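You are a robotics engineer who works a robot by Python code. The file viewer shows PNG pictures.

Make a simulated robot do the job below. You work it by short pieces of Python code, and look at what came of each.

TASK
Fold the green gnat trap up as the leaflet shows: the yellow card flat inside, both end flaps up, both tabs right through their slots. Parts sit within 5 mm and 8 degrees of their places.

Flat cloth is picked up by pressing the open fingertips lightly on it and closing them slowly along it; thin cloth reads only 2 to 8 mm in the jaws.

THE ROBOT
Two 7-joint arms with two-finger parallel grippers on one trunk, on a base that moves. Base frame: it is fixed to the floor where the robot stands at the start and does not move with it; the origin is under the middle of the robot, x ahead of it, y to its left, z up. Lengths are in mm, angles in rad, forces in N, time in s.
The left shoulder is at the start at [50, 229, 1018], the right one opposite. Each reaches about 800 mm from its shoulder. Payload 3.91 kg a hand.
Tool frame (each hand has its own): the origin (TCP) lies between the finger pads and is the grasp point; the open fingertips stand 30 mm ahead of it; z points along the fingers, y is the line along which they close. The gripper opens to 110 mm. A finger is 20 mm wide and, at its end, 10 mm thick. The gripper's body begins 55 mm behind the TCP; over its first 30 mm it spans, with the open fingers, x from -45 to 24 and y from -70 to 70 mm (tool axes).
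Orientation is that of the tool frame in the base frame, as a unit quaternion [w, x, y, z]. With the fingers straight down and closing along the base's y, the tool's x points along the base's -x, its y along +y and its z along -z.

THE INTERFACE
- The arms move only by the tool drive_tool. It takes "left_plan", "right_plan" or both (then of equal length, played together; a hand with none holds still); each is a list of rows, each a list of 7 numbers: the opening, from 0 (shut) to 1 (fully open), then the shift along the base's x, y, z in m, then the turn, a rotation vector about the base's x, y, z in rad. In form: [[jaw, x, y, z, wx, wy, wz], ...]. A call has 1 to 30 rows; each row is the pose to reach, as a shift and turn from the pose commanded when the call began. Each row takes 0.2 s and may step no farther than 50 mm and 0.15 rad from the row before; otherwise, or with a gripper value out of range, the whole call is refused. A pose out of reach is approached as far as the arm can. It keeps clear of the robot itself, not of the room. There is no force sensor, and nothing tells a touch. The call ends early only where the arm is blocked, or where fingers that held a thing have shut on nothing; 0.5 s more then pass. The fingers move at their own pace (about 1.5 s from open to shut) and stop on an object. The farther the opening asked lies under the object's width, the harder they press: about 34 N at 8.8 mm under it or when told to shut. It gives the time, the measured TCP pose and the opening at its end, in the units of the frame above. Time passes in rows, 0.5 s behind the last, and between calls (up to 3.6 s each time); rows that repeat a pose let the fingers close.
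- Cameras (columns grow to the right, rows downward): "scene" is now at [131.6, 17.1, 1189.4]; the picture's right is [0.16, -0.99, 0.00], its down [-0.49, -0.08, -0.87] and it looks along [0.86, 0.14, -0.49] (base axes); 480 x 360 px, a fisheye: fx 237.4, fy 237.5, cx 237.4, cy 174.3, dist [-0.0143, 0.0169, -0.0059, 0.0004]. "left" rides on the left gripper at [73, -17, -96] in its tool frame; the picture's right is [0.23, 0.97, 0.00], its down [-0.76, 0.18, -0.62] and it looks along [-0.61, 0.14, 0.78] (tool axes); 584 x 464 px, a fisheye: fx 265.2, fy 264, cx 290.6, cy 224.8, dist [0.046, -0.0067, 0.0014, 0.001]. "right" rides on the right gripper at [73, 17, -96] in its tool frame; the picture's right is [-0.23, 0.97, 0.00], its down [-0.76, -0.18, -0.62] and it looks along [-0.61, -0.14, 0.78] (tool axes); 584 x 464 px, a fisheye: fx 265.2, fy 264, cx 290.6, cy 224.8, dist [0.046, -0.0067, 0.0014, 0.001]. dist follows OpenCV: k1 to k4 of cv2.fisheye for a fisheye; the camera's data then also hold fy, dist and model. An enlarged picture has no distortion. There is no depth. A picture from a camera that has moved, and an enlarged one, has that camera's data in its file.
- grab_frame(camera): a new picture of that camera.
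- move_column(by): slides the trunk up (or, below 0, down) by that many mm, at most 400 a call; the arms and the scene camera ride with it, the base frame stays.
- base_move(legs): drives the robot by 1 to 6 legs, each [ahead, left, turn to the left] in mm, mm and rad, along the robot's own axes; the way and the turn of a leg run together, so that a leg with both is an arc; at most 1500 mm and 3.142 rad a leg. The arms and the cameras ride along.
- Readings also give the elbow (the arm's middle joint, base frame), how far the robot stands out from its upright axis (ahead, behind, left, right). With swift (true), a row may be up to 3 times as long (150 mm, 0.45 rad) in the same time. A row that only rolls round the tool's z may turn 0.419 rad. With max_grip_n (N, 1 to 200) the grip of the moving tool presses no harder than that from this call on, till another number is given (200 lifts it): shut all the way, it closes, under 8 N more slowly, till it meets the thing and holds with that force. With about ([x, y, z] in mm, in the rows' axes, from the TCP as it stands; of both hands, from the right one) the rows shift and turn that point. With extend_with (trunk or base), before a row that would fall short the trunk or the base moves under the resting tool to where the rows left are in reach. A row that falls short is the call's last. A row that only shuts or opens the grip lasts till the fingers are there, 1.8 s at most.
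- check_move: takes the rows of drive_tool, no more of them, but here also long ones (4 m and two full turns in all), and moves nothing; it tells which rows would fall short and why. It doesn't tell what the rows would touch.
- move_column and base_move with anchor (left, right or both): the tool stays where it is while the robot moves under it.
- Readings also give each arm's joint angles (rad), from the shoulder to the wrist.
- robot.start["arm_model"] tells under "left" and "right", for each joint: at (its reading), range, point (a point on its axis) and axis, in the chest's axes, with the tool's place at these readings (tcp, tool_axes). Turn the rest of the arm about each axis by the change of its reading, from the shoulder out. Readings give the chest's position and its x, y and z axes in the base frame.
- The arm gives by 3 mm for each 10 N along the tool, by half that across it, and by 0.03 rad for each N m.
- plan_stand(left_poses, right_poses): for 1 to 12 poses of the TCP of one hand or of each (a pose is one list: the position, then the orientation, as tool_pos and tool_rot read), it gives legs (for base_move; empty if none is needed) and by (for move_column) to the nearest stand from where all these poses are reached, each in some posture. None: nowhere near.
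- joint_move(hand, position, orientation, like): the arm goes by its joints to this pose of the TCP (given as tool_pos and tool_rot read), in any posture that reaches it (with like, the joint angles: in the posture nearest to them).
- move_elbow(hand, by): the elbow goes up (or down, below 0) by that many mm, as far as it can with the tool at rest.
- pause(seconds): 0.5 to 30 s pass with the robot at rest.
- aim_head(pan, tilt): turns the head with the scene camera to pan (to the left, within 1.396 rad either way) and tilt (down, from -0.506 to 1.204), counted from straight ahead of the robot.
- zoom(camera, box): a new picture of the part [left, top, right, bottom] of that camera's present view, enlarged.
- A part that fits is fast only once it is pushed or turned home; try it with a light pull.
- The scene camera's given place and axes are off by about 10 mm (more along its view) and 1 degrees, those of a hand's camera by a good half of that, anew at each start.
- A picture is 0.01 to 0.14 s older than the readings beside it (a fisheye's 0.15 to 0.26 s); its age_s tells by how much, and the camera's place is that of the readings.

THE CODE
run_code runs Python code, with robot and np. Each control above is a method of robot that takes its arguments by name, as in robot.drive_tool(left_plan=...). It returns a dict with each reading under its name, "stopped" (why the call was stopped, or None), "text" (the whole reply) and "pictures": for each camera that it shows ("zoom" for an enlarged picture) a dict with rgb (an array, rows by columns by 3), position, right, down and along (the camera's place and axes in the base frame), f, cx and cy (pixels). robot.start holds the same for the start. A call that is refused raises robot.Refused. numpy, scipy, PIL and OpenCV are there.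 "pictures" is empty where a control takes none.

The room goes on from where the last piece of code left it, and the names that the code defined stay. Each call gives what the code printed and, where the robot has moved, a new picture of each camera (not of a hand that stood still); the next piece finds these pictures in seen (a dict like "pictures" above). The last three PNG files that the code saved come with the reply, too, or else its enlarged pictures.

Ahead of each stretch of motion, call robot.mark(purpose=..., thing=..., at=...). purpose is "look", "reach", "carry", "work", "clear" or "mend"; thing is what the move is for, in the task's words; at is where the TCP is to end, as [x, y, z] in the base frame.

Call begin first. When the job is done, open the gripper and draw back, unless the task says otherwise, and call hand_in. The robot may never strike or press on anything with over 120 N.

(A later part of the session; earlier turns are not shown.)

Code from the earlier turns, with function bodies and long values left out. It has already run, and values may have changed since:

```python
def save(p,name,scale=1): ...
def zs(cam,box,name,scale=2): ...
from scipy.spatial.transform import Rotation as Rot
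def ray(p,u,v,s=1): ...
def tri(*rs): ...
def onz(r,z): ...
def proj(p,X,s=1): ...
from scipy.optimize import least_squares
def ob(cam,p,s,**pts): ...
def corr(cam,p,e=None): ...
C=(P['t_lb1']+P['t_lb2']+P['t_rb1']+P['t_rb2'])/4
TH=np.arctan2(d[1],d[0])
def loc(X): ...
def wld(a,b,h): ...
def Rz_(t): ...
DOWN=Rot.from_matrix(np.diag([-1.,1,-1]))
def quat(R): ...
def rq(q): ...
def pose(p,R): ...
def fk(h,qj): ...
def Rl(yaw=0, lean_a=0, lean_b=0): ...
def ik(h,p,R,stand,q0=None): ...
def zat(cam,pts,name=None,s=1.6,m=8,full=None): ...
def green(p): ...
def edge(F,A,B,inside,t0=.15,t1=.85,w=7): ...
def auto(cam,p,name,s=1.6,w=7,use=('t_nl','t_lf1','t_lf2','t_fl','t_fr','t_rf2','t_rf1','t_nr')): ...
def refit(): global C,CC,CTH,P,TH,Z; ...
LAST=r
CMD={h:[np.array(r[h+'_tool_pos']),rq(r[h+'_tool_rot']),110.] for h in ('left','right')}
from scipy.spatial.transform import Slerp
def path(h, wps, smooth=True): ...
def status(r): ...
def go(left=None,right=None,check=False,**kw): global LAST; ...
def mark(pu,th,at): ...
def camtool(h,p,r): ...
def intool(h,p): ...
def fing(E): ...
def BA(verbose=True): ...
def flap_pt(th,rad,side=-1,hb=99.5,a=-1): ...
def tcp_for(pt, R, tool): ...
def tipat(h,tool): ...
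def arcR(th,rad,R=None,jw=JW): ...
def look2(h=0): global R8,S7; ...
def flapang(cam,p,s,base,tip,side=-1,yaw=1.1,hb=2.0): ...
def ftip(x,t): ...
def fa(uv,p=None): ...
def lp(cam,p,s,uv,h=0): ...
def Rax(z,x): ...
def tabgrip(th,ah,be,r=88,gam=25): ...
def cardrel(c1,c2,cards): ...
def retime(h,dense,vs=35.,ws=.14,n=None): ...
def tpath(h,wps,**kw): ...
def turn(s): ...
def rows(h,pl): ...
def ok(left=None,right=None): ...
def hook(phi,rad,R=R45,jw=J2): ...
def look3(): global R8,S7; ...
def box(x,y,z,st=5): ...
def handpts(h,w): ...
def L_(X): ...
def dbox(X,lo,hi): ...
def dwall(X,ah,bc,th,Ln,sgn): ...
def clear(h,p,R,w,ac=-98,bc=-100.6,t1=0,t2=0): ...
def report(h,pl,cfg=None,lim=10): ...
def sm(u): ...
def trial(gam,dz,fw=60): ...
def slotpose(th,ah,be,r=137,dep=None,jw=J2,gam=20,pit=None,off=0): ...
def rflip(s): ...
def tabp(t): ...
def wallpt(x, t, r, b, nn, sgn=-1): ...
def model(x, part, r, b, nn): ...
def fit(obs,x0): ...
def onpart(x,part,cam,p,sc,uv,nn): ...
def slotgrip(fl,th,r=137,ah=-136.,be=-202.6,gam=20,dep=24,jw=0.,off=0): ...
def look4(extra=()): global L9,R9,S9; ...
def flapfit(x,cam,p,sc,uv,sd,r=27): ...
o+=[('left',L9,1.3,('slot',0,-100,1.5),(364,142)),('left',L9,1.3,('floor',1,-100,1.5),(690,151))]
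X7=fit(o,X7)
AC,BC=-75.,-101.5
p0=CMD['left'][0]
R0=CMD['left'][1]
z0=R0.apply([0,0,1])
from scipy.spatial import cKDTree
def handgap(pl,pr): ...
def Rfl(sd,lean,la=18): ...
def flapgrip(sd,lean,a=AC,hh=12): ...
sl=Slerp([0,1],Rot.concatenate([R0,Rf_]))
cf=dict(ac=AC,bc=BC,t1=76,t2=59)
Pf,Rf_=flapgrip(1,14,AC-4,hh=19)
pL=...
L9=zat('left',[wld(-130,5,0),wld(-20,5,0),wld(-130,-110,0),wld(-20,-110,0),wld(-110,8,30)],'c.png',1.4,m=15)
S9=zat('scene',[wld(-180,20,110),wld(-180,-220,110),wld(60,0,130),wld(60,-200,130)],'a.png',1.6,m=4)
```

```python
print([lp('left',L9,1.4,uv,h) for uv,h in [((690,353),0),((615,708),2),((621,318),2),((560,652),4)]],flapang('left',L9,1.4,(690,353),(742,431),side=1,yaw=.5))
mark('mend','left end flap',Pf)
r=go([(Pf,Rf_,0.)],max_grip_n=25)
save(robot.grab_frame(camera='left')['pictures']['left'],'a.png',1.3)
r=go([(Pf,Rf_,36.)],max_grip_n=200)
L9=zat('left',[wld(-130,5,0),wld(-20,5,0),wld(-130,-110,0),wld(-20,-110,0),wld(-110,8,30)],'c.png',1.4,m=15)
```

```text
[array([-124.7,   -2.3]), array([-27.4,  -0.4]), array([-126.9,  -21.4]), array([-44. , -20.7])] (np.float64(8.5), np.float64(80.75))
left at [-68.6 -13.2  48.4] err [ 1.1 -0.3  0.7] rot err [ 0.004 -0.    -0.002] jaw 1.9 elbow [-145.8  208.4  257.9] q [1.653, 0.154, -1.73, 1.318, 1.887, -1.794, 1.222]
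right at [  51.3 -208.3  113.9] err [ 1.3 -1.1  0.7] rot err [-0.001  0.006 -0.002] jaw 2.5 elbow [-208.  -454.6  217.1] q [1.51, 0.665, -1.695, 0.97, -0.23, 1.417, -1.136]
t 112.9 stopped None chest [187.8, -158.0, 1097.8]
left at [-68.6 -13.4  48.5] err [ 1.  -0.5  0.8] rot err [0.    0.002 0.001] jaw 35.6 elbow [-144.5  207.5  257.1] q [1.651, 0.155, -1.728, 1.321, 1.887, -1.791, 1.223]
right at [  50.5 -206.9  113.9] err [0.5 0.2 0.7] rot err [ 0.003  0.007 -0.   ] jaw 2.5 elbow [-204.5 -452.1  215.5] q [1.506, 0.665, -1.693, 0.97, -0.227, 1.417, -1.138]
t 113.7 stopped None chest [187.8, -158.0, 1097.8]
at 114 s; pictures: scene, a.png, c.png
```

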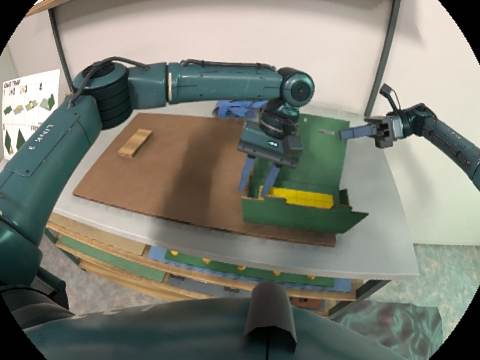

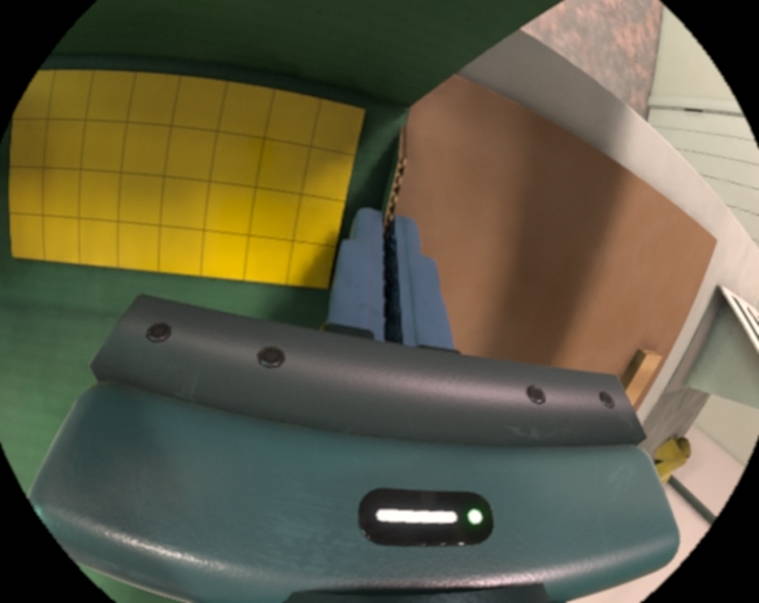

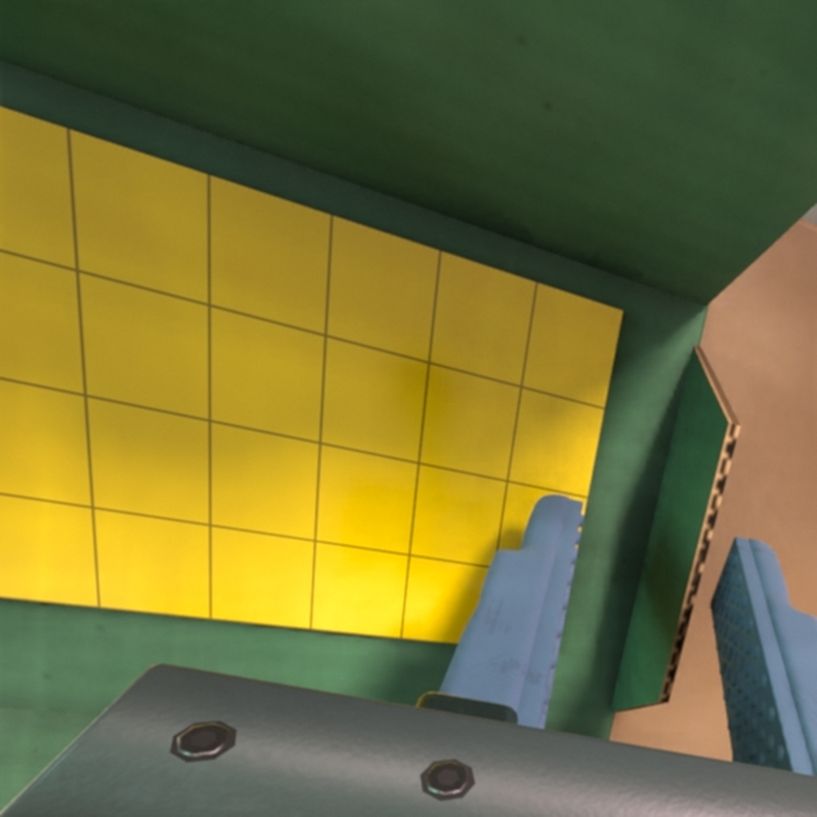

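```python
def pnp(cam,p,sc,card,flaps,ac=None,bc=None):
    # card: [((i,j),uv)] i grid along a (-2..2), j along b (-4..4); flaps: {side:[((end,top),uv)]}; floor frame at its top face
    q=corr(cam,p);ac=AC if ac is None else ac;bc=BC if bc is None else bc;sds=list(flaps)
    def f(x):
        T=lambda v:wld(ac+x[0],bc+x[1],2+x[2])+(Rz_(TH)*Rot.from_rotvec(x[3:6])).apply(v);r=[]
        for (i,j),uv in card: r+=list(proj(q,T(Rz_(x[8]).apply([21.25*i,20*j,2])+[x[6],x[7],0]),sc)-uv)
        for k,sd in enumerate(sds):
            t=x[9+k]
            for (e,top),uv in flaps[sd]:
                L=30.2 if top else 1.5*(1-np.cos(t))/np.sin(t)
                r+=list(proj(q,T([e*(50.8-17.8*L/30.2),sd*(100+L*np.cos(t)-1.5*np.sin(t)),-1.5+L*np.sin(t)+1.5*np.cos(t)]),sc)-uv)
        return np.r_[r,x[3:5]/.02]
    s=least_squares(f,np.r_[np.zeros(9),[1.5]*len(sds)]);x=s.x
    print('floor',(x[:3]+[ac,bc,0]).round(1),np.degrees(x[3:6]).round(1),'card off',x[6:8].round(1),np.degrees(x[8]).round(1),'flaps',dict(zip(sds,np.degrees(x[9:]).round(1))),'max px',abs(s.fun).max().round(1));return x
pnp('left',L9,1.4,[((-2,4),(623,311)),((-1,3),(522,387)),((-1,-1),(77,271)),((1,-1),(93,508)),((1,2),(410,555)),((0,3),(508,481)),((0,0),(210,421)),((2,0),(211,619)),((-2,0),(209,174))],{1:[((-1,0),(695,347)),((-1,1),(729,425)),((1,1),(662,703)),((1,0),(616,711))]})
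```

```text
floor [-73.9 -99.    1.7] [-0.5 -0.9  1.4] card off [-11.4  -1.9] -0.9 flaps {1: np.float64(89.4)} max px 0.8
at 114 s; pictures: none, as the robot has not moved
```

```python
Rc_=Rfl(0,0);E=np.array([-10,0,30.])
T0=tcp_for((-86,-102.5,1.3),Rc_,E)
pL=tpath('left',[(3,Pf+wld(4,-2,24)-C,Rf_,36),(6,T0+wld(0,4,24)-C,Rc_,4),(3,T0+[0,0,4],Rc_,0)],vs=16)+[(T0+[0,0,2],Rc_,0.),(T0,Rc_,0.)]
report('left',pL,[cf]*len(pL),lim=5)
if ok(pL):
    mark('mend','yellow card',T0);r=go(pL)
    T1=T0+wld(10.5,1.7,0)-C
    mark('mend','yellow card',T1);r=go(path('left',[(6,T1,None,0)]))
    L9=zat('left',[wld(-130,5,0),wld(-20,5,0),wld(-130,-205,0),wld(-20,-205,0),wld(-110,8,30),wld(-110,-210,30)],'c.png',1.7,m=8)
```

```text
11 [ -86.2 -102.5   34.9] [('f+', 'board', 3.3), ('f-', 'board', 3.3)]
12 every row is in reach
left at [ -84.4 -103.    37.8] err [ 1.8 -0.5  2.8] rot err [-0.004  0.001  0.002] jaw 0.3 elbow [-145.2  173.1  235.6] q [1.574, 0.045, -1.635, 1.267, 1.89, -1.613, 1.239]
right at [  50.4 -207.   113.4] err [0.4 0.2 0.2] rot err [ 0.007  0.003 -0.001] jaw 2.5 elbow [-207.1 -452.7  217. ] q [1.504, 0.665, -1.693, 0.97, -0.227, 1.415, -1.141]
t 116.5 stopped None chest [187.6, -158.0, 1097.8]
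left at [ -75.1 -101.2   37. ] err [ 0.6 -0.4  2. ] rot err [-0.002  0.003 -0.   ] jaw 0.3 elbow [-145.4  172.9  233.3] q [1.571, 0.033, -1.632, 1.218, 1.888, -1.627, 1.203]
right at [  50.7 -206.9  113.6] err [0.7 0.2 0.4] rot err [ 0.005 -0.    -0.001] jaw 2.5 elbow [-207.1 -452.7  217. ] q [1.506, 0.667, -1.691, 0.974, -0.229, 1.41, -1.143]
t 118.0 stopped None chest [187.7, -158.1, 1097.8]
at 118 s; pictures: scene, left, c.png
```

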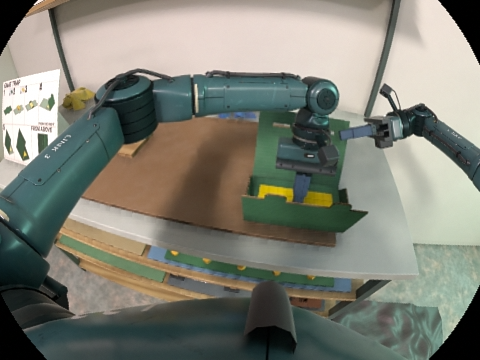

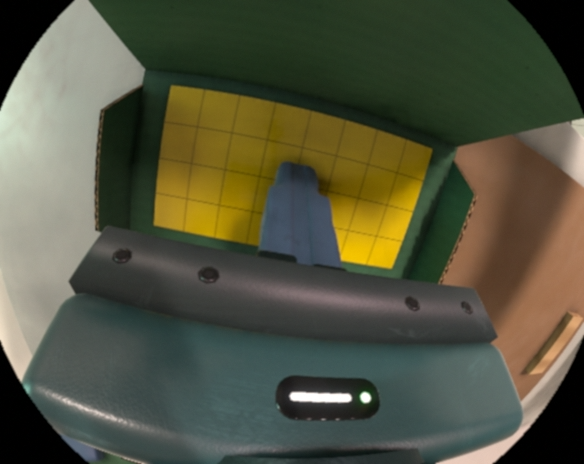

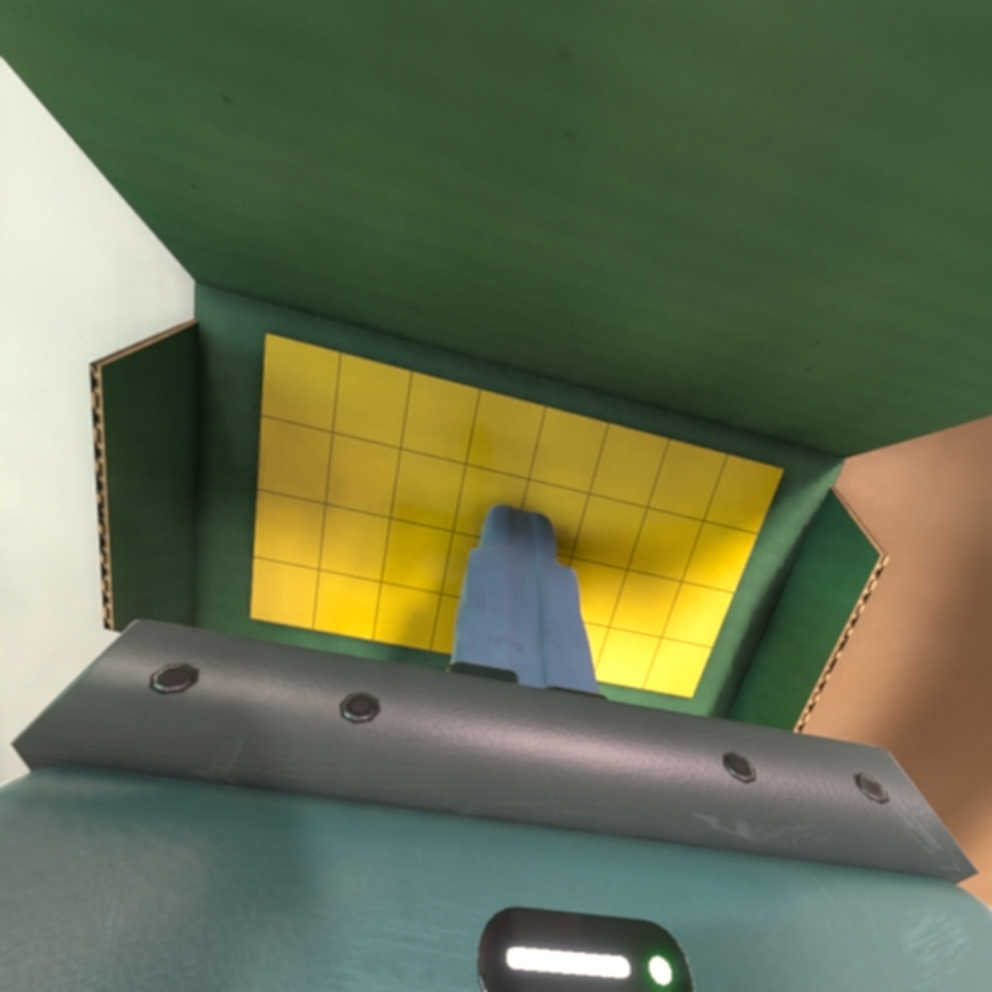

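```python
x=pnp('left',L9,1.7,[((-2,-4),(266,333)),((-2,4),(784,469)),((2,4),(693,698)),((2,-4),(250,618)),((-1,0),(529,479)),((0,-2),(391,517))],{1:[((-1,0),(832,488)),((-1,1),(880,556))],-1:[((-1,0),(199,322)),((-1,1),(101,367)),((1,1),(113,630))]})
```

```text
floor [-72.4 -98.2  -0.1] [ 0.6 -1.   0.3] card off [-9.1 -0.5] 0.1 flaps {1: np.float64(88.0), -1: np.float64(78.4)} max px 1.3
at 118 s; pictures: none, as the robot has not moved
```

```python
Rc2_=Rfl(0,0,13);T2=tcp_for((-62,-100.8,1.0),Rc2_,E)
report('left',[(T2,Rc2_,0),(tcp_for((-50,-100.8,1.0),Rfl(0,0,8),E),Rfl(0,0,8),0)],[cf]*2,lim=25)
mark('mend','yellow card',T2);r=go(path('left',[(5,T2,Rc2_,0)]))
def lookin():
    global L9
    L9=zat('left',[wld(-130,5,0),wld(-30,5,0),wld(-130,-205,0),wld(-30,-205,0),wld(-110,8,30),wld(-110,-210,30)],'c.png',1.7,m=4)
lookin()
```

```text
0 [ -65.  -100.8   34.5] [('f+', 'table', 15.0), ('f+', 'board', 3.0), ('f-', 'table', 15.0), ('f-', 'board', 3.0), ('cam', 'tab', 21.4)]
1 [ -55.7 -100.9   34.1] [('f+', 'table', 15.0), ('f+', 'board', 3.0), ('f-', 'table', 15.0), ('f-', 'board', 3.0), ('cam', 'tab', 20.0)]
left at [ -65.4 -101.7   36.6] err [-0.5 -0.9  2.1] rot err [-0.002  0.003  0.001] jaw 0.3 elbow [-146.8  172.8  243.3] q [1.607, 0.035, -1.67, 1.241, 1.854, -1.571, 1.211]
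right at [  50.8 -206.9  113.6] err [0.8 0.2 0.4] rot err [ 0.001 -0.007 -0.006] jaw 2.5 elbow [-207.5 -454.5  219.1] q [1.515, 0.668, -1.707, 0.977, -0.22, 1.405, -1.15]
t 119.3 stopped None chest [187.4, -158.0, 1097.3]
at 119 s; pictures: scene, left, c.png
```

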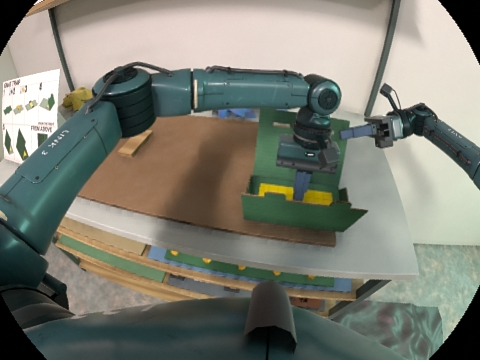

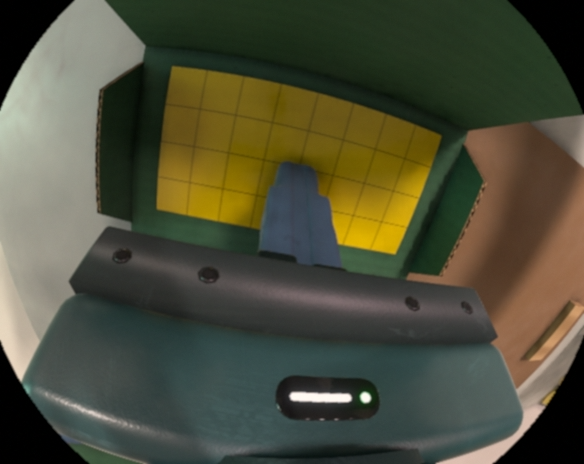

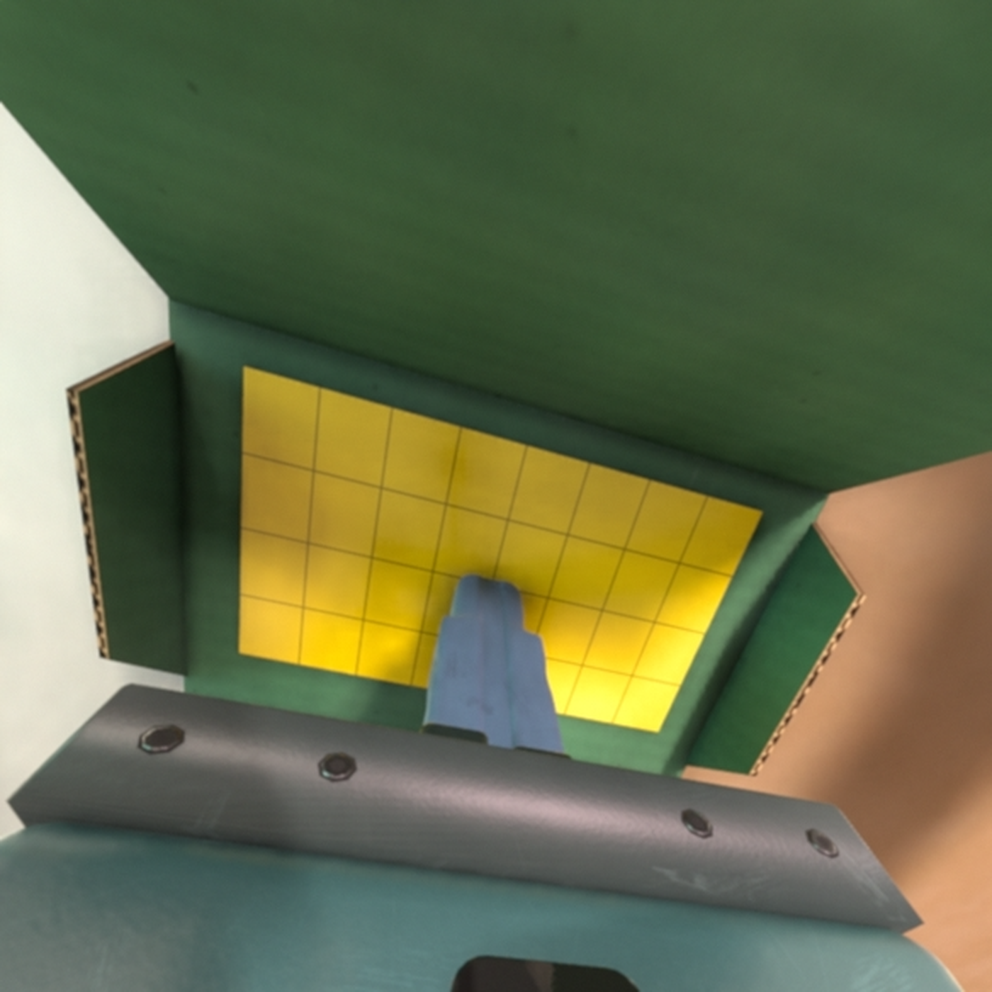

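```python
x=pnp('left',L9,1.7,[((-2,-4),(244,366)),((-2,4),(762,511)),((2,4),(658,732)),((2,-4),(239,653)),((-1,0),(508,519)),((0,-2),(372,557))],{1:[((-1,0),(813,525)),((-1,1),(857,595)),((1,1),(749,774))],-1:[((-1,0),(175,345)),((-1,1),(77,392)),((1,1),(108,659))]})
```

```text
floor [-70.8 -99.9   0.2] [-0.2 -0.6  0.2] card off [-6.7 -0.9] 0.0 flaps {1: np.float64(86.9), -1: np.float64(77.0)} max px 2.0
at 119 s; pictures: none, as the robot has not moved
```

```python
cf=dict(ac=-71,bc=-100.5,t1=74,t2=56)
pl=[(tcp_for((a,b,h),Rfl(0,0,l),E),Rfl(0,0,l),0.) for a,b,h,l in [(-60.5,-100.6,.8,11.5),(-57.5,-100.3,.5,9),(-54,-100,.2,6),(-50.5,-99.6,0,3),(-47,-99.3,0,.5),(-44,-99,0,0),(-42,-99,0,0),(-41,-99,0,0)]]
report('left',pl,[cf]*len(pl),lim=14)
mark('mend','yellow card',pl[-1][0]);r=go(pl);lookin()
S9=zat('scene',[wld(-180,20,110),wld(-180,-220,110),wld(60,0,130),wld(60,-200,130)],'a.png',1.6,m=4)
```

```text
0 [ -64.3 -100.6   34.2] [('f+', 'board', 2.8), ('f-', 'board', 2.8)]
1 [ -62.7 -100.3   33.7] [('f+', 'board', 2.5), ('f-', 'board', 2.5)]
2 [ -60.8 -100.1   33.1] [('f+', 'board', 2.2), ('f-', 'board', 2.2), ('cam', 'tab', 11.4)]
3 [-58.9 -99.7  32.5] [('f+', 'board', 2.0), ('f-', 'board', 2.0), ('cam', 'tab', 7.2)]
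4 [-56.7 -99.4  32.1] [('f+', 'board', 2.0), ('f-', 'board', 2.0), ('cam', 'tab', 4.3)]
5 [-54.  -99.1  32. ] [('f+', 'board', 2.0), ('f-', 'board', 2.0), ('cam', 'tab', 5.7)]
6 [-52.  -99.1  32. ] [('f+', 'board', 2.0), ('f-', 'board', 2.0), ('cam', 'tab', 7.7)]
7 [-51.  -99.1  32. ] [('f+', 'board', 2.0), ('f-', 'board', 2.0), ('cam', 'tab', 8.6)]
left at [ -51.  -100.5   34.4] err [ 0.  -1.5  2.4] rot err [-0.006  0.005  0.001] jaw 0.3 elbow [-145.2  183.2  258.9] q [1.651, 0.075, -1.71, 1.388, 1.682, -1.45, 1.321]
right at [  50.7 -207.3  113.1] err [ 0.7 -0.2 -0.1] rot err [ 0.005 -0.013 -0.006] jaw 2.5 elbow [-208.3 -454.5  217.7] q [1.513, 0.67, -1.705, 0.983, -0.222, 1.4, -1.155]
t 121.1 stopped None chest [187.6, -158.1, 1097.3]
at 121 s; pictures: scene, left, c.png, a.png
```

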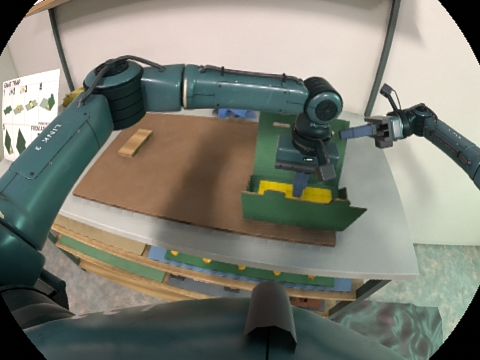

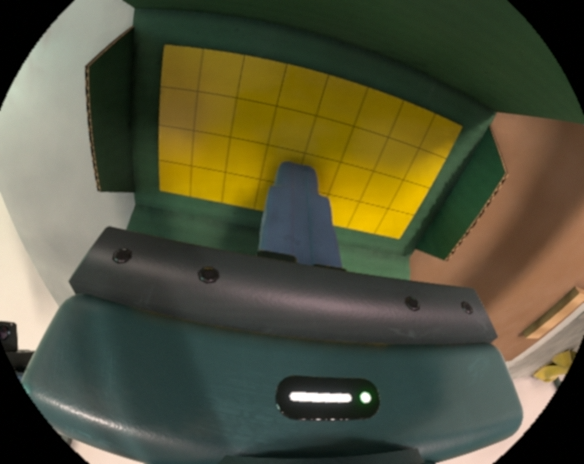

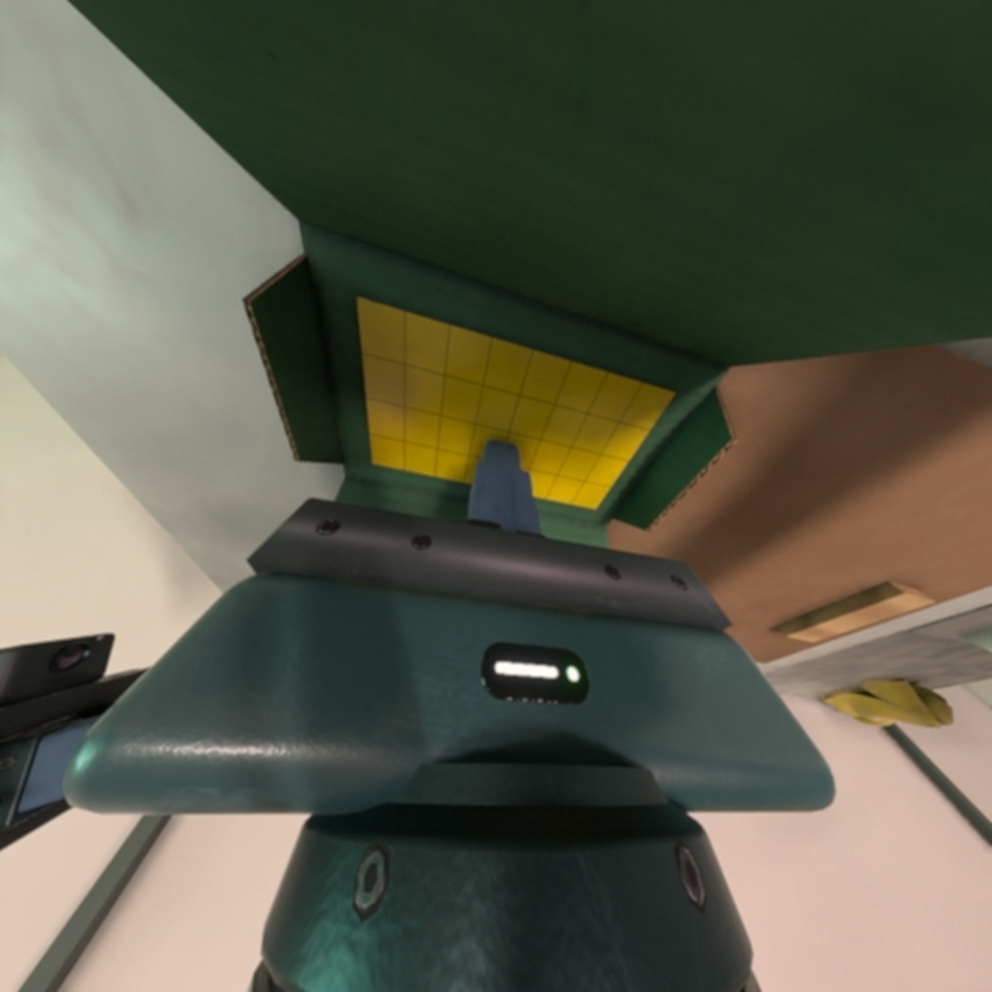

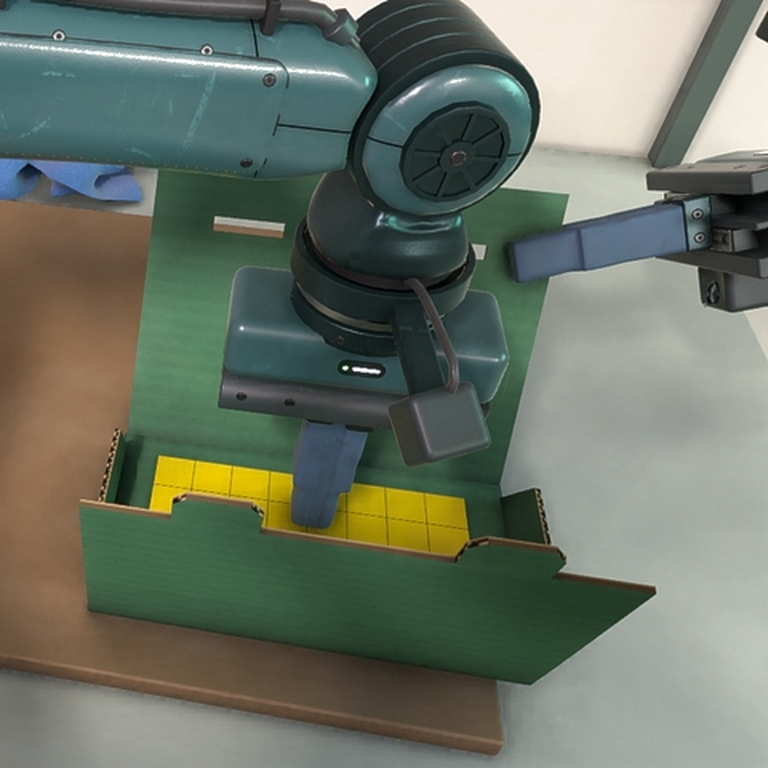

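```python
x=pnp('left',L9,1.7,[((-2,-4),(357,296.5)),((-2,4),(675,391.5)),((2,4),(596.5,509)),((2,-4),(371,463))],{1:[((-1,0),(714,387)),((-1,1),(731,440)),((1,1),(646,529))],-1:[((-1,0),(306,257)),((-1,1),(250,302)),((1,1),(300,460))]})
L9=zs('left',[130,40,460,245],'c.png',1.7)
```

```text
floor [-66.8 -99.4  -1.5] [ 0.   0.2 -0.1] card off [0.2 0.4] 0.3 flaps {1: np.float64(84.8), -1: np.float64(79.0)} max px 2.5
1.30 times; it has an f, cx and cy of its own
at 121 s; pictures: c.png
```

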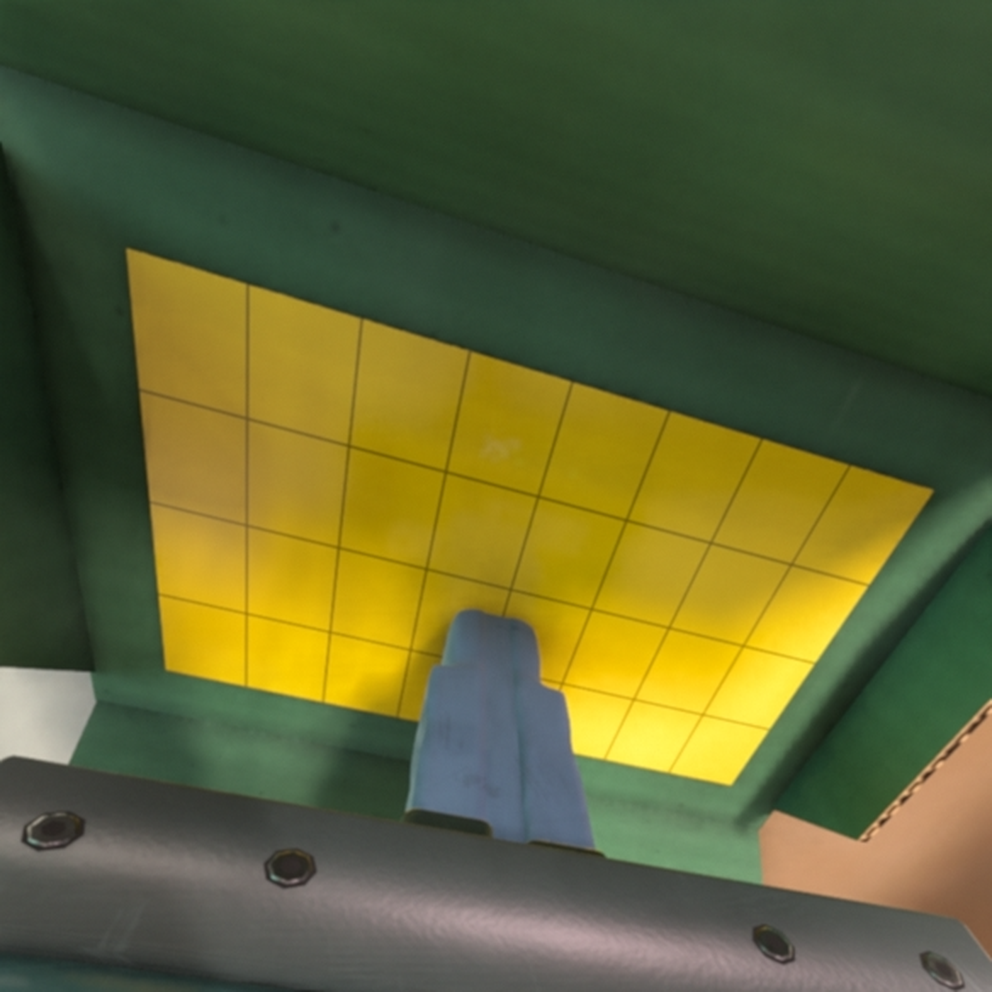

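```python
AC,BC=-70.,-100.5
def Rfl(sd,lean,la=14): return Rz_(TH)*Rot.from_euler('x',sd*lean,degrees=True)*Rot.from_euler('y',la,degrees=True)*DOWN
Pf,Rf_=flapgrip(-1,14,AC-4,hh=18);p0=CMD['left'][0]
pL=[(p0+[0,0,4],CMD['left'][1],0.)]
pL=pL+tpath('left',[(3,p0+[0,0,24],Rfl(0,0,4),10),(7,Pf+wld(0,-8,34)-C,Rf_,38),(3,Pf,Rf_,38)],vs=16)
cf=dict(ac=AC,bc=BC,t1=74,t2=56);report('left',pL,[cf]*len(pL),lim=10);print(min(handgap(p,CMD['right']) for p in pL))
if ok(pL):
    mark('mend','right end flap',Pf);r=go(pL)
    L9=zat('left',[wld(-125,-205,0),wld(-15,-205,0),wld(-125,-120,0),wld(-15,-120,0),wld(-110,-210,30)],'c.png',1.5,m=12)
```

```text
0 [-51.  -99.1  36. ] [('f+', 'board', 6.0), ('f-', 'board', 6.0), ('cam', 'tab', 9.1)]
1 [-51.  -99.1  39.8] [('f+', 'board', 9.6), ('f-', 'board', 9.6)]
12 [ -66.7 -189.1   47.2] [('f+', 'board', 9.7), ('f-', 'flap', 8.0)]
22.9
13 every row is in reach
left at [ -67.2 -191.6   47.6] err [-0.4 -2.5  0.3] rot err [-0.001 -0.005  0.003] jaw 38.0 elbow [-150.   125.6  227.7] q [1.55, -0.112, -1.562, 1.075, 1.861, -1.436, 1.147]
right at [  50.4 -205.   114. ] err [0.3 2.1 0.8] rot err [ 0.005  0.005 -0.001] jaw 2.5 elbow [-208.1 -452.9  217.9] q [1.517, 0.665, -1.707, 0.974, -0.216, 1.414, -1.143]
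t 124.0 stopped None chest [188.5, -158.1, 1095.6]
at 124 s; pictures: scene, left, c.png
```

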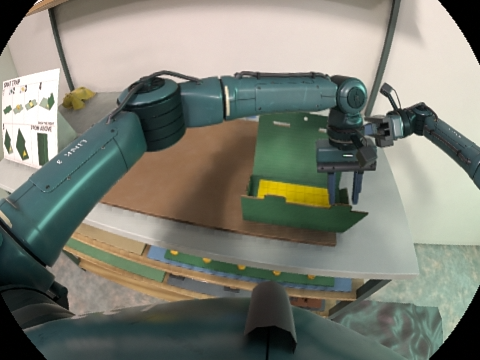

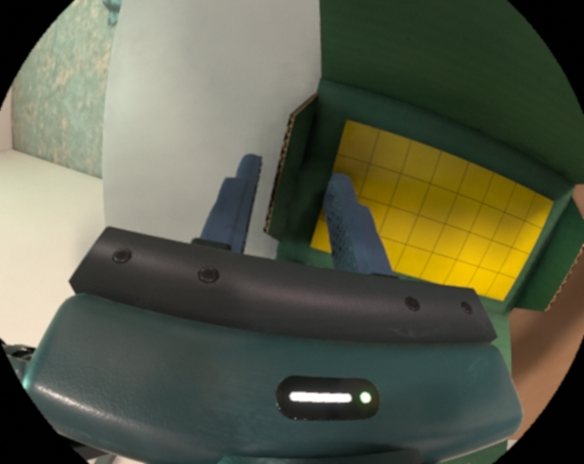

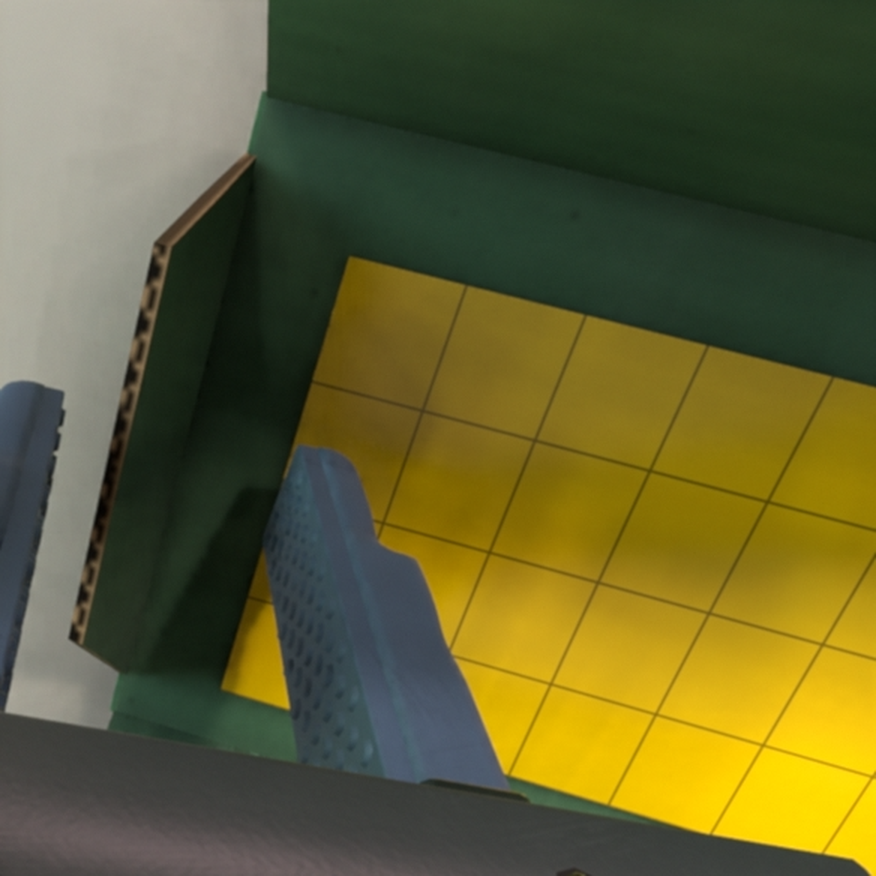

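```python
x=pnp('left',L9,1.5,[((-2,-4),(350,256)),((2,-4),(222,689)),((-2,0),(832,377)),((2,0),(712,832)),((0,-1),(598,582)),((-1,-3),(423,410))],{-1:[((-1,0),(255,157)),((-1,1),(168,248)),((1,1),(82,643)),((1,0),(128,674))]})
hp=wld(AC+x[0],BC+x[1]-100,.5+x[2]);ey=rq(LAST['left_tool_rot']).inv().apply(hp-np.array(LAST['left_tool_pos']))[1];print('crease off plane',ey)
assert abs(ey)<5
Pf=Pf+Rf_.apply([0,ey,0])
mark('mend','right end flap',Pf)
r=go([(Pf,Rf_,30.),(Pf,Rf_,0.)],max_grip_n=25)
r=go([(Pf,Rf_,32.)],max_grip_n=200)
L9=zat('left',[wld(-125,-205,0),wld(-15,-205,0),wld(-125,-120,0),wld(-15,-120,0),wld(-110,-210,30)],'c.png',1.5,m=12)
```

```text
floor [ -75.7 -100.3    4.3] [ 6.2 -8.2  1.9] card off [2.  3.7] 2.1 flaps {-1: np.float64(83.4)} max px 53.0
crease off plane 1.9756074870994853
left at [ -66.2 -188.2   47.5] err [ 0.5 -1.   0.7] rot err [0.001 0.001 0.   ] jaw 1.7 elbow [-150.1  129.7  226.3] q [1.546, -0.108, -1.559, 1.072, 1.864, -1.445, 1.141]
right at [  50.2 -204.8  113.9] err [0.2 2.3 0.7] rot err [0.004 0.002 0.001] jaw 2.5 elbow [-208.1 -452.9  217.9] q [1.517, 0.665, -1.707, 0.974, -0.216, 1.414, -1.141]
t 125.8 stopped None chest [188.5, -158.2, 1095.6]
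left at [ -66.2 -188.2   47.5] err [ 0.5 -1.   0.7] rot err [-0.001  0.001  0.   ] jaw 31.7 elbow [-150.1  129.7  226.3] q [1.546, -0.108, -1.559, 1.073, 1.864, -1.443, 1.141]
right at [  50.3 -205.   114. ] err [0.2 2.1 0.8] rot err [ 0.006  0.003 -0.002] jaw 2.5 elbow [-208.1 -452.9  217.9] q [1.517, 0.665, -1.707, 0.974, -0.216, 1.415, -1.141]
t 126.6 stopped None chest [188.4, -158.1, 1095.6]
at 127 s; pictures: scene, left, c.png
```

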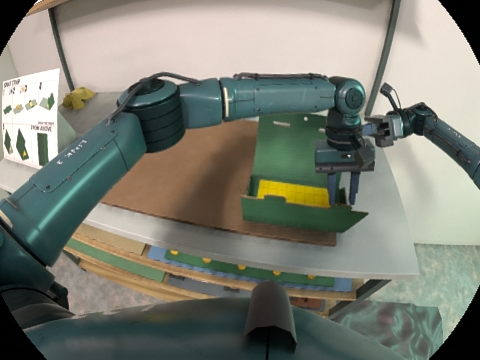

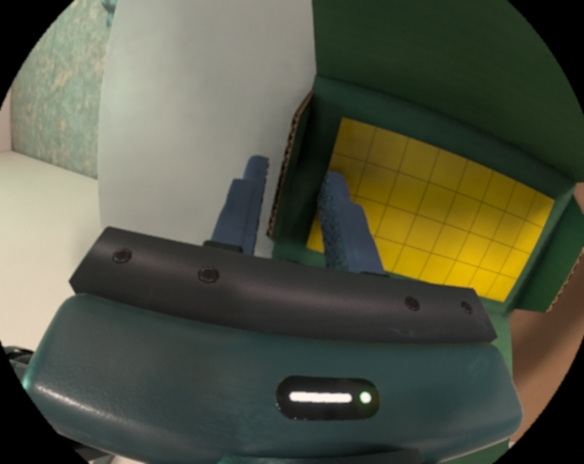

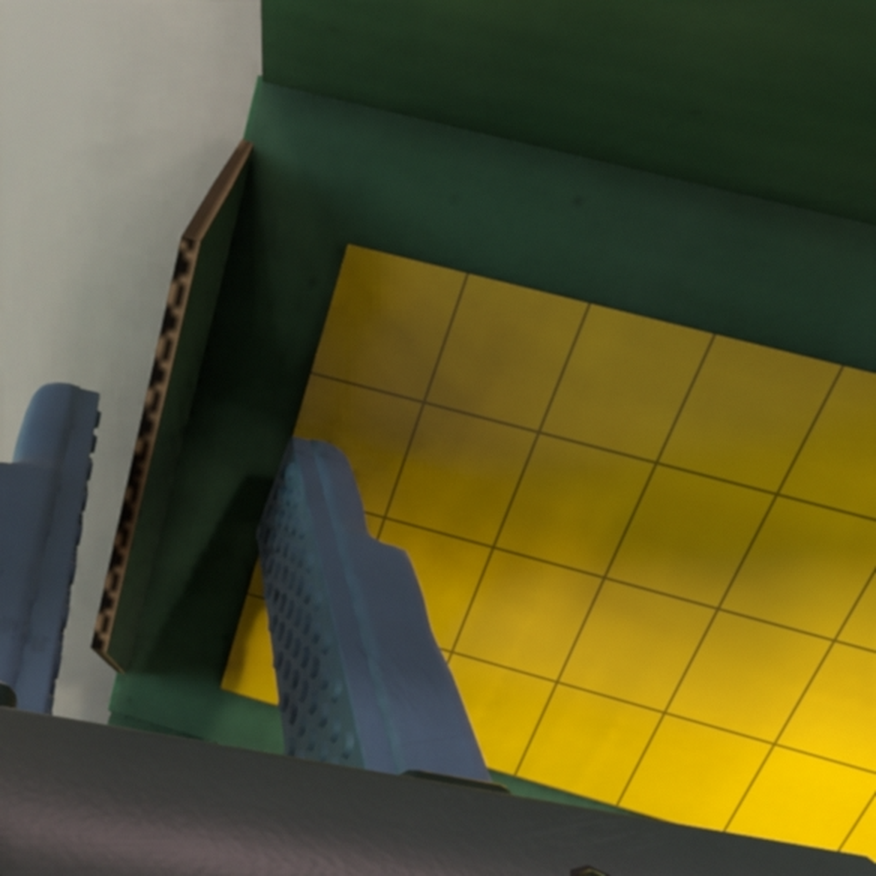

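```python
x=pnp('left',L9,1.5,[((-2,-4),(347,244)),((2,-4),(221,687)),((-2,0),(842,365)),((2,1),(725,830)),((0,-1),(605,578)),((-1,-3),(424,402))],{-1:[((-1,0),(253,144)),((-1,1),(196,241)),((1,1),(106,652)),((1,0),(125,672))]})
S9=zat('scene',[wld(-180,20,110),wld(-180,-220,110),wld(60,0,130),wld(60,-200,130)],'a.png',2,m=4)
R9=zat('right',[wld(-165,0,110),wld(-165,-200,110),wld(65,0,130),wld(65,-200,130)],'b.png',1.4,m=10)
```

```text
floor [ -74.6 -100.5   -0.1] [-0.  -1.2  0.2] card off [3.2 1.5] 0.5 flaps {-1: np.float64(88.5)} max px 3.0
at 127 s; pictures: a.png, b.png
```

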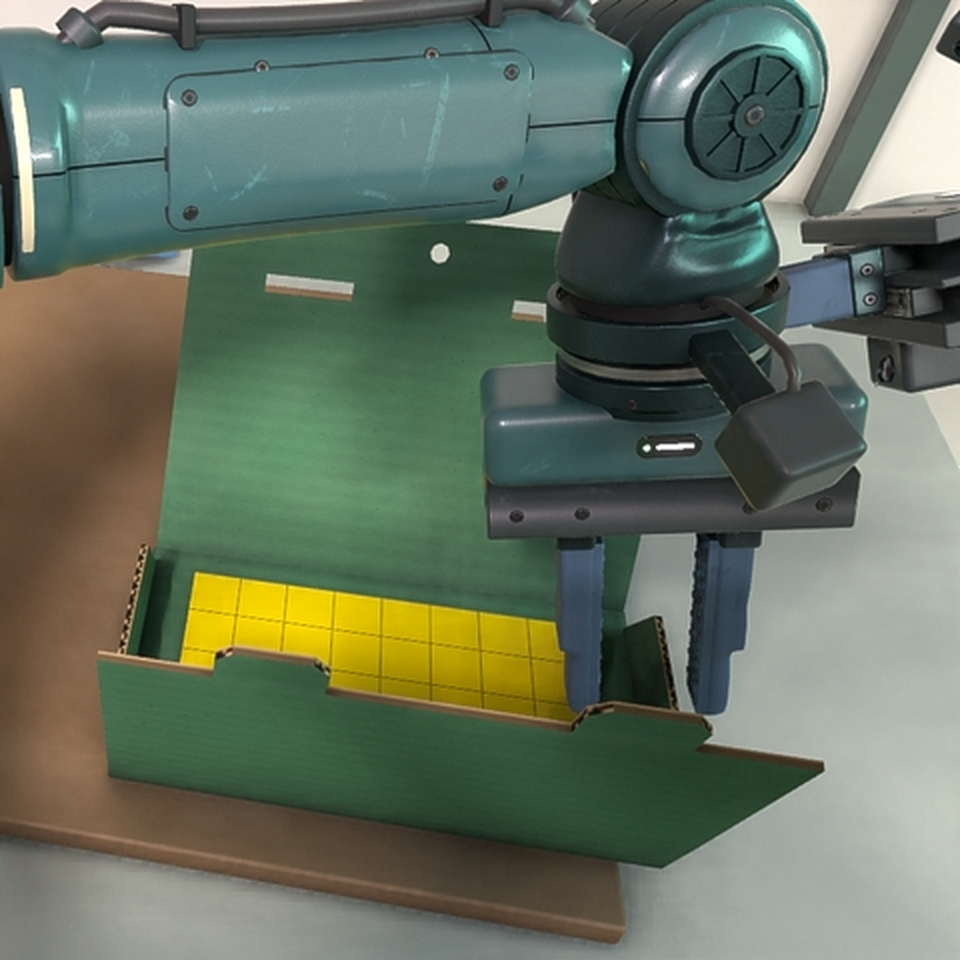

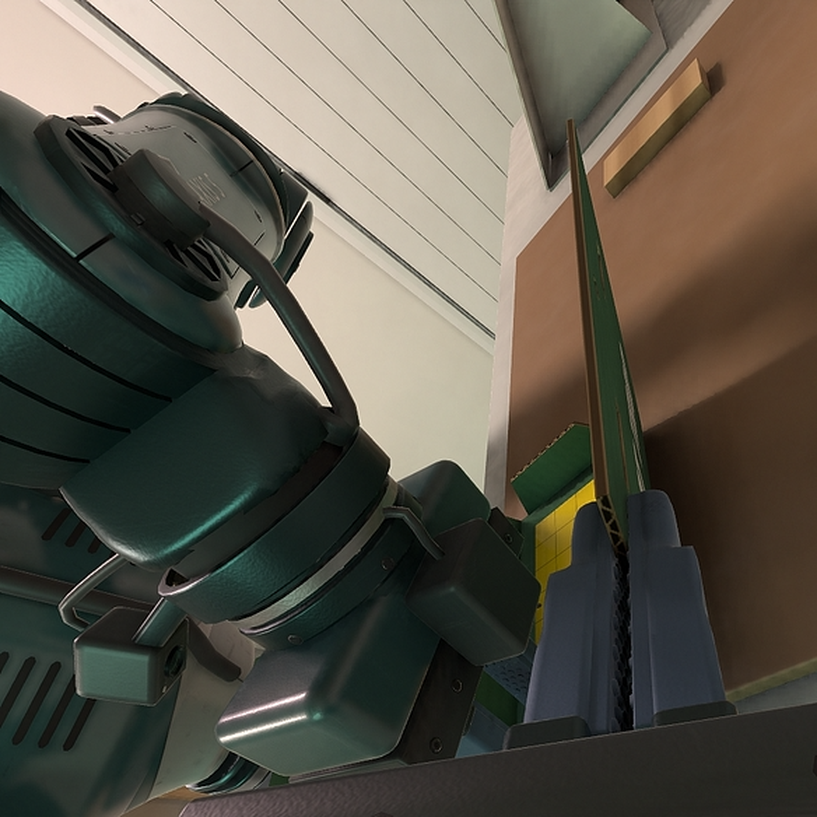

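```python
o=[('scene',S9,2,a,uv) for a,uv in [(('tab',0,100,-1.5),(108,776)),(('tab',0,-100,-1.5),(663,867)),(('tab',116,100,1.5),(97,651)),(('tab',116,-100,1.5),(823,761)),(('slot',138.5,0,1.5),(440,253)),(('slot',123.6,68,1.5),(266,273)),(('slot',0,-100,1.5),(623,609))]]+[('right',R9,1.4,('slot',152,100,1.5),(567,120))]
X7=fit(o,X7);print('card corner',onpart(X7,'floor','scene',S9,2,(195,572),3.5))
R0_=Rfl(0,0,0);T0=wld(-49,-99,33.0)
pL=tpath('left',[(3,Pf+wld(5,2,24)-C,Rf_,32),(6,T0+wld(0,-4,24)-C,Rfl(0,0,2),4),(3,T0+[0,0,5],R0_,0)],vs=16)+[(T0+[0,0,2],R0_,0.),(T0,R0_,0.)]
T1=T0+wld(-4.2,-1.8,0)-C
pL+=[(T0+(T1-T0)*u,R0_,0.) for u in (.1,.4,.75,1)]+[(T1+[0,0,h],R0_,0.) for h in (1.5,6,14)]
cf=dict(ac=-75,bc=-100.5,t1=73,t2=58);report('left',pL,[cf]*len(pL),lim=3)
if ok(pL):
    mark('mend','yellow card',T1);r=go(pL)
    L9=zs('left',[95,15,500,265],'c.png',1.7)
```

```text
hinge [-134.068  -99.963] yaw,t1,floor,t2 [ 0.42  72.175  1.525 60.105] lift 0.2 [ 0.6  0.  -0.5 -0.2  0.4  0.3  0.1 -0.1 -0.1  0.   0.  -0.1 -0.2  1.3
 -0.2 -0.6  0.1]
card corner [104.9  80.9]
19 every row is in reach
left at [ -51.3 -102.3   47.2] err [ 1.9 -1.5  0.2] rot err [ 0.     0.    -0.004] jaw 0.0 elbow [-145.2  179.6  262.5] q [1.672, 0.072, -1.698, 1.393, 1.693, -1.471, 1.316]
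right at [  50.2 -205.1  114.5] err [0.2 2.  1.3] rot err [0.002 0.004 0.001] jaw 2.5 elbow [-203.3 -451.2  219.7] q [1.515, 0.661, -1.707, 0.967, -0.216, 1.421, -1.147]
t 130.8 stopped None chest [188.9, -158.1, 1097.9]
0.90 times; it has an f, cx and cy of its own
at 131 s; pictures: scene, left, c.png
```

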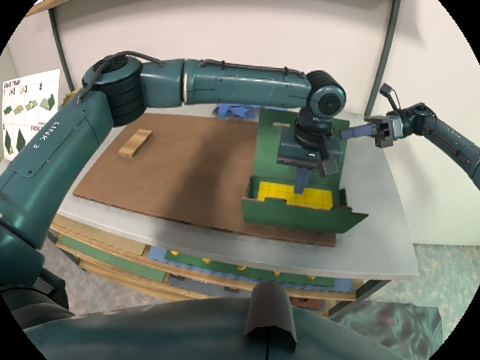

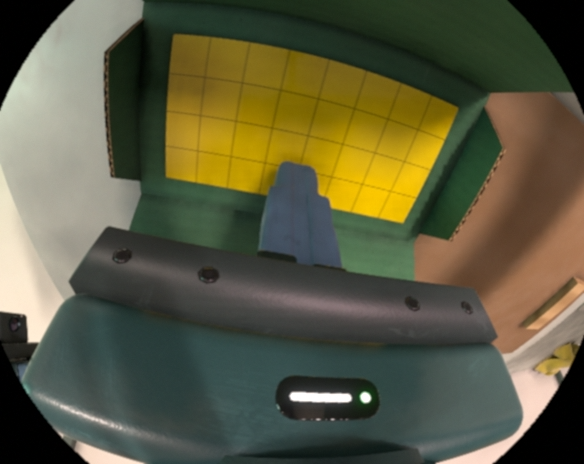

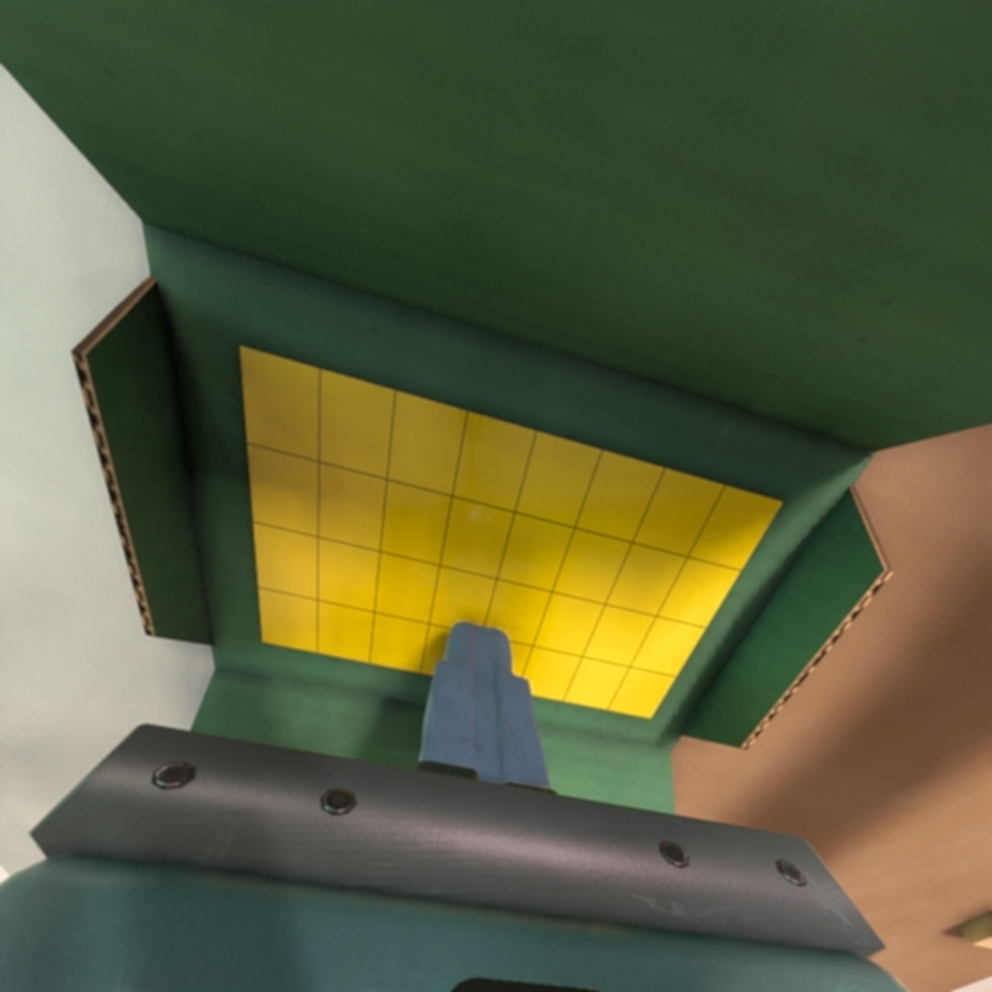

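```python
x=pnp('left',L9,1.7,[((-2,-4),(240,345)),((-2,4),(783,502)),((2,4),(651,718)),((2,-4),(262,641)),((-1,0),(514,513)),((0,-2),(380,552))],{1:[((-1,0),(849,489)),((-1,1),(883,572)),((1,1),(740,747)),((1,0),(679,735))],-1:[((-1,0),(157,280)),((-1,1),(85,356)),((1,1),(155,636)),((1,0),(213,644))]})
S9=zat('scene',[wld(-180,20,110),wld(-180,-220,110),wld(60,0,130),wld(60,-200,130)],'a.png',2,m=4)
```

```text
floor [ -75.7 -100.3    2.7] [ 0.1 -1.8  0.4] card off [0.5 0.6] -0.1 flaps {1: np.float64(86.2), -1: np.float64(87.5)} max px 2.5
at 131 s; pictures: a.png
```

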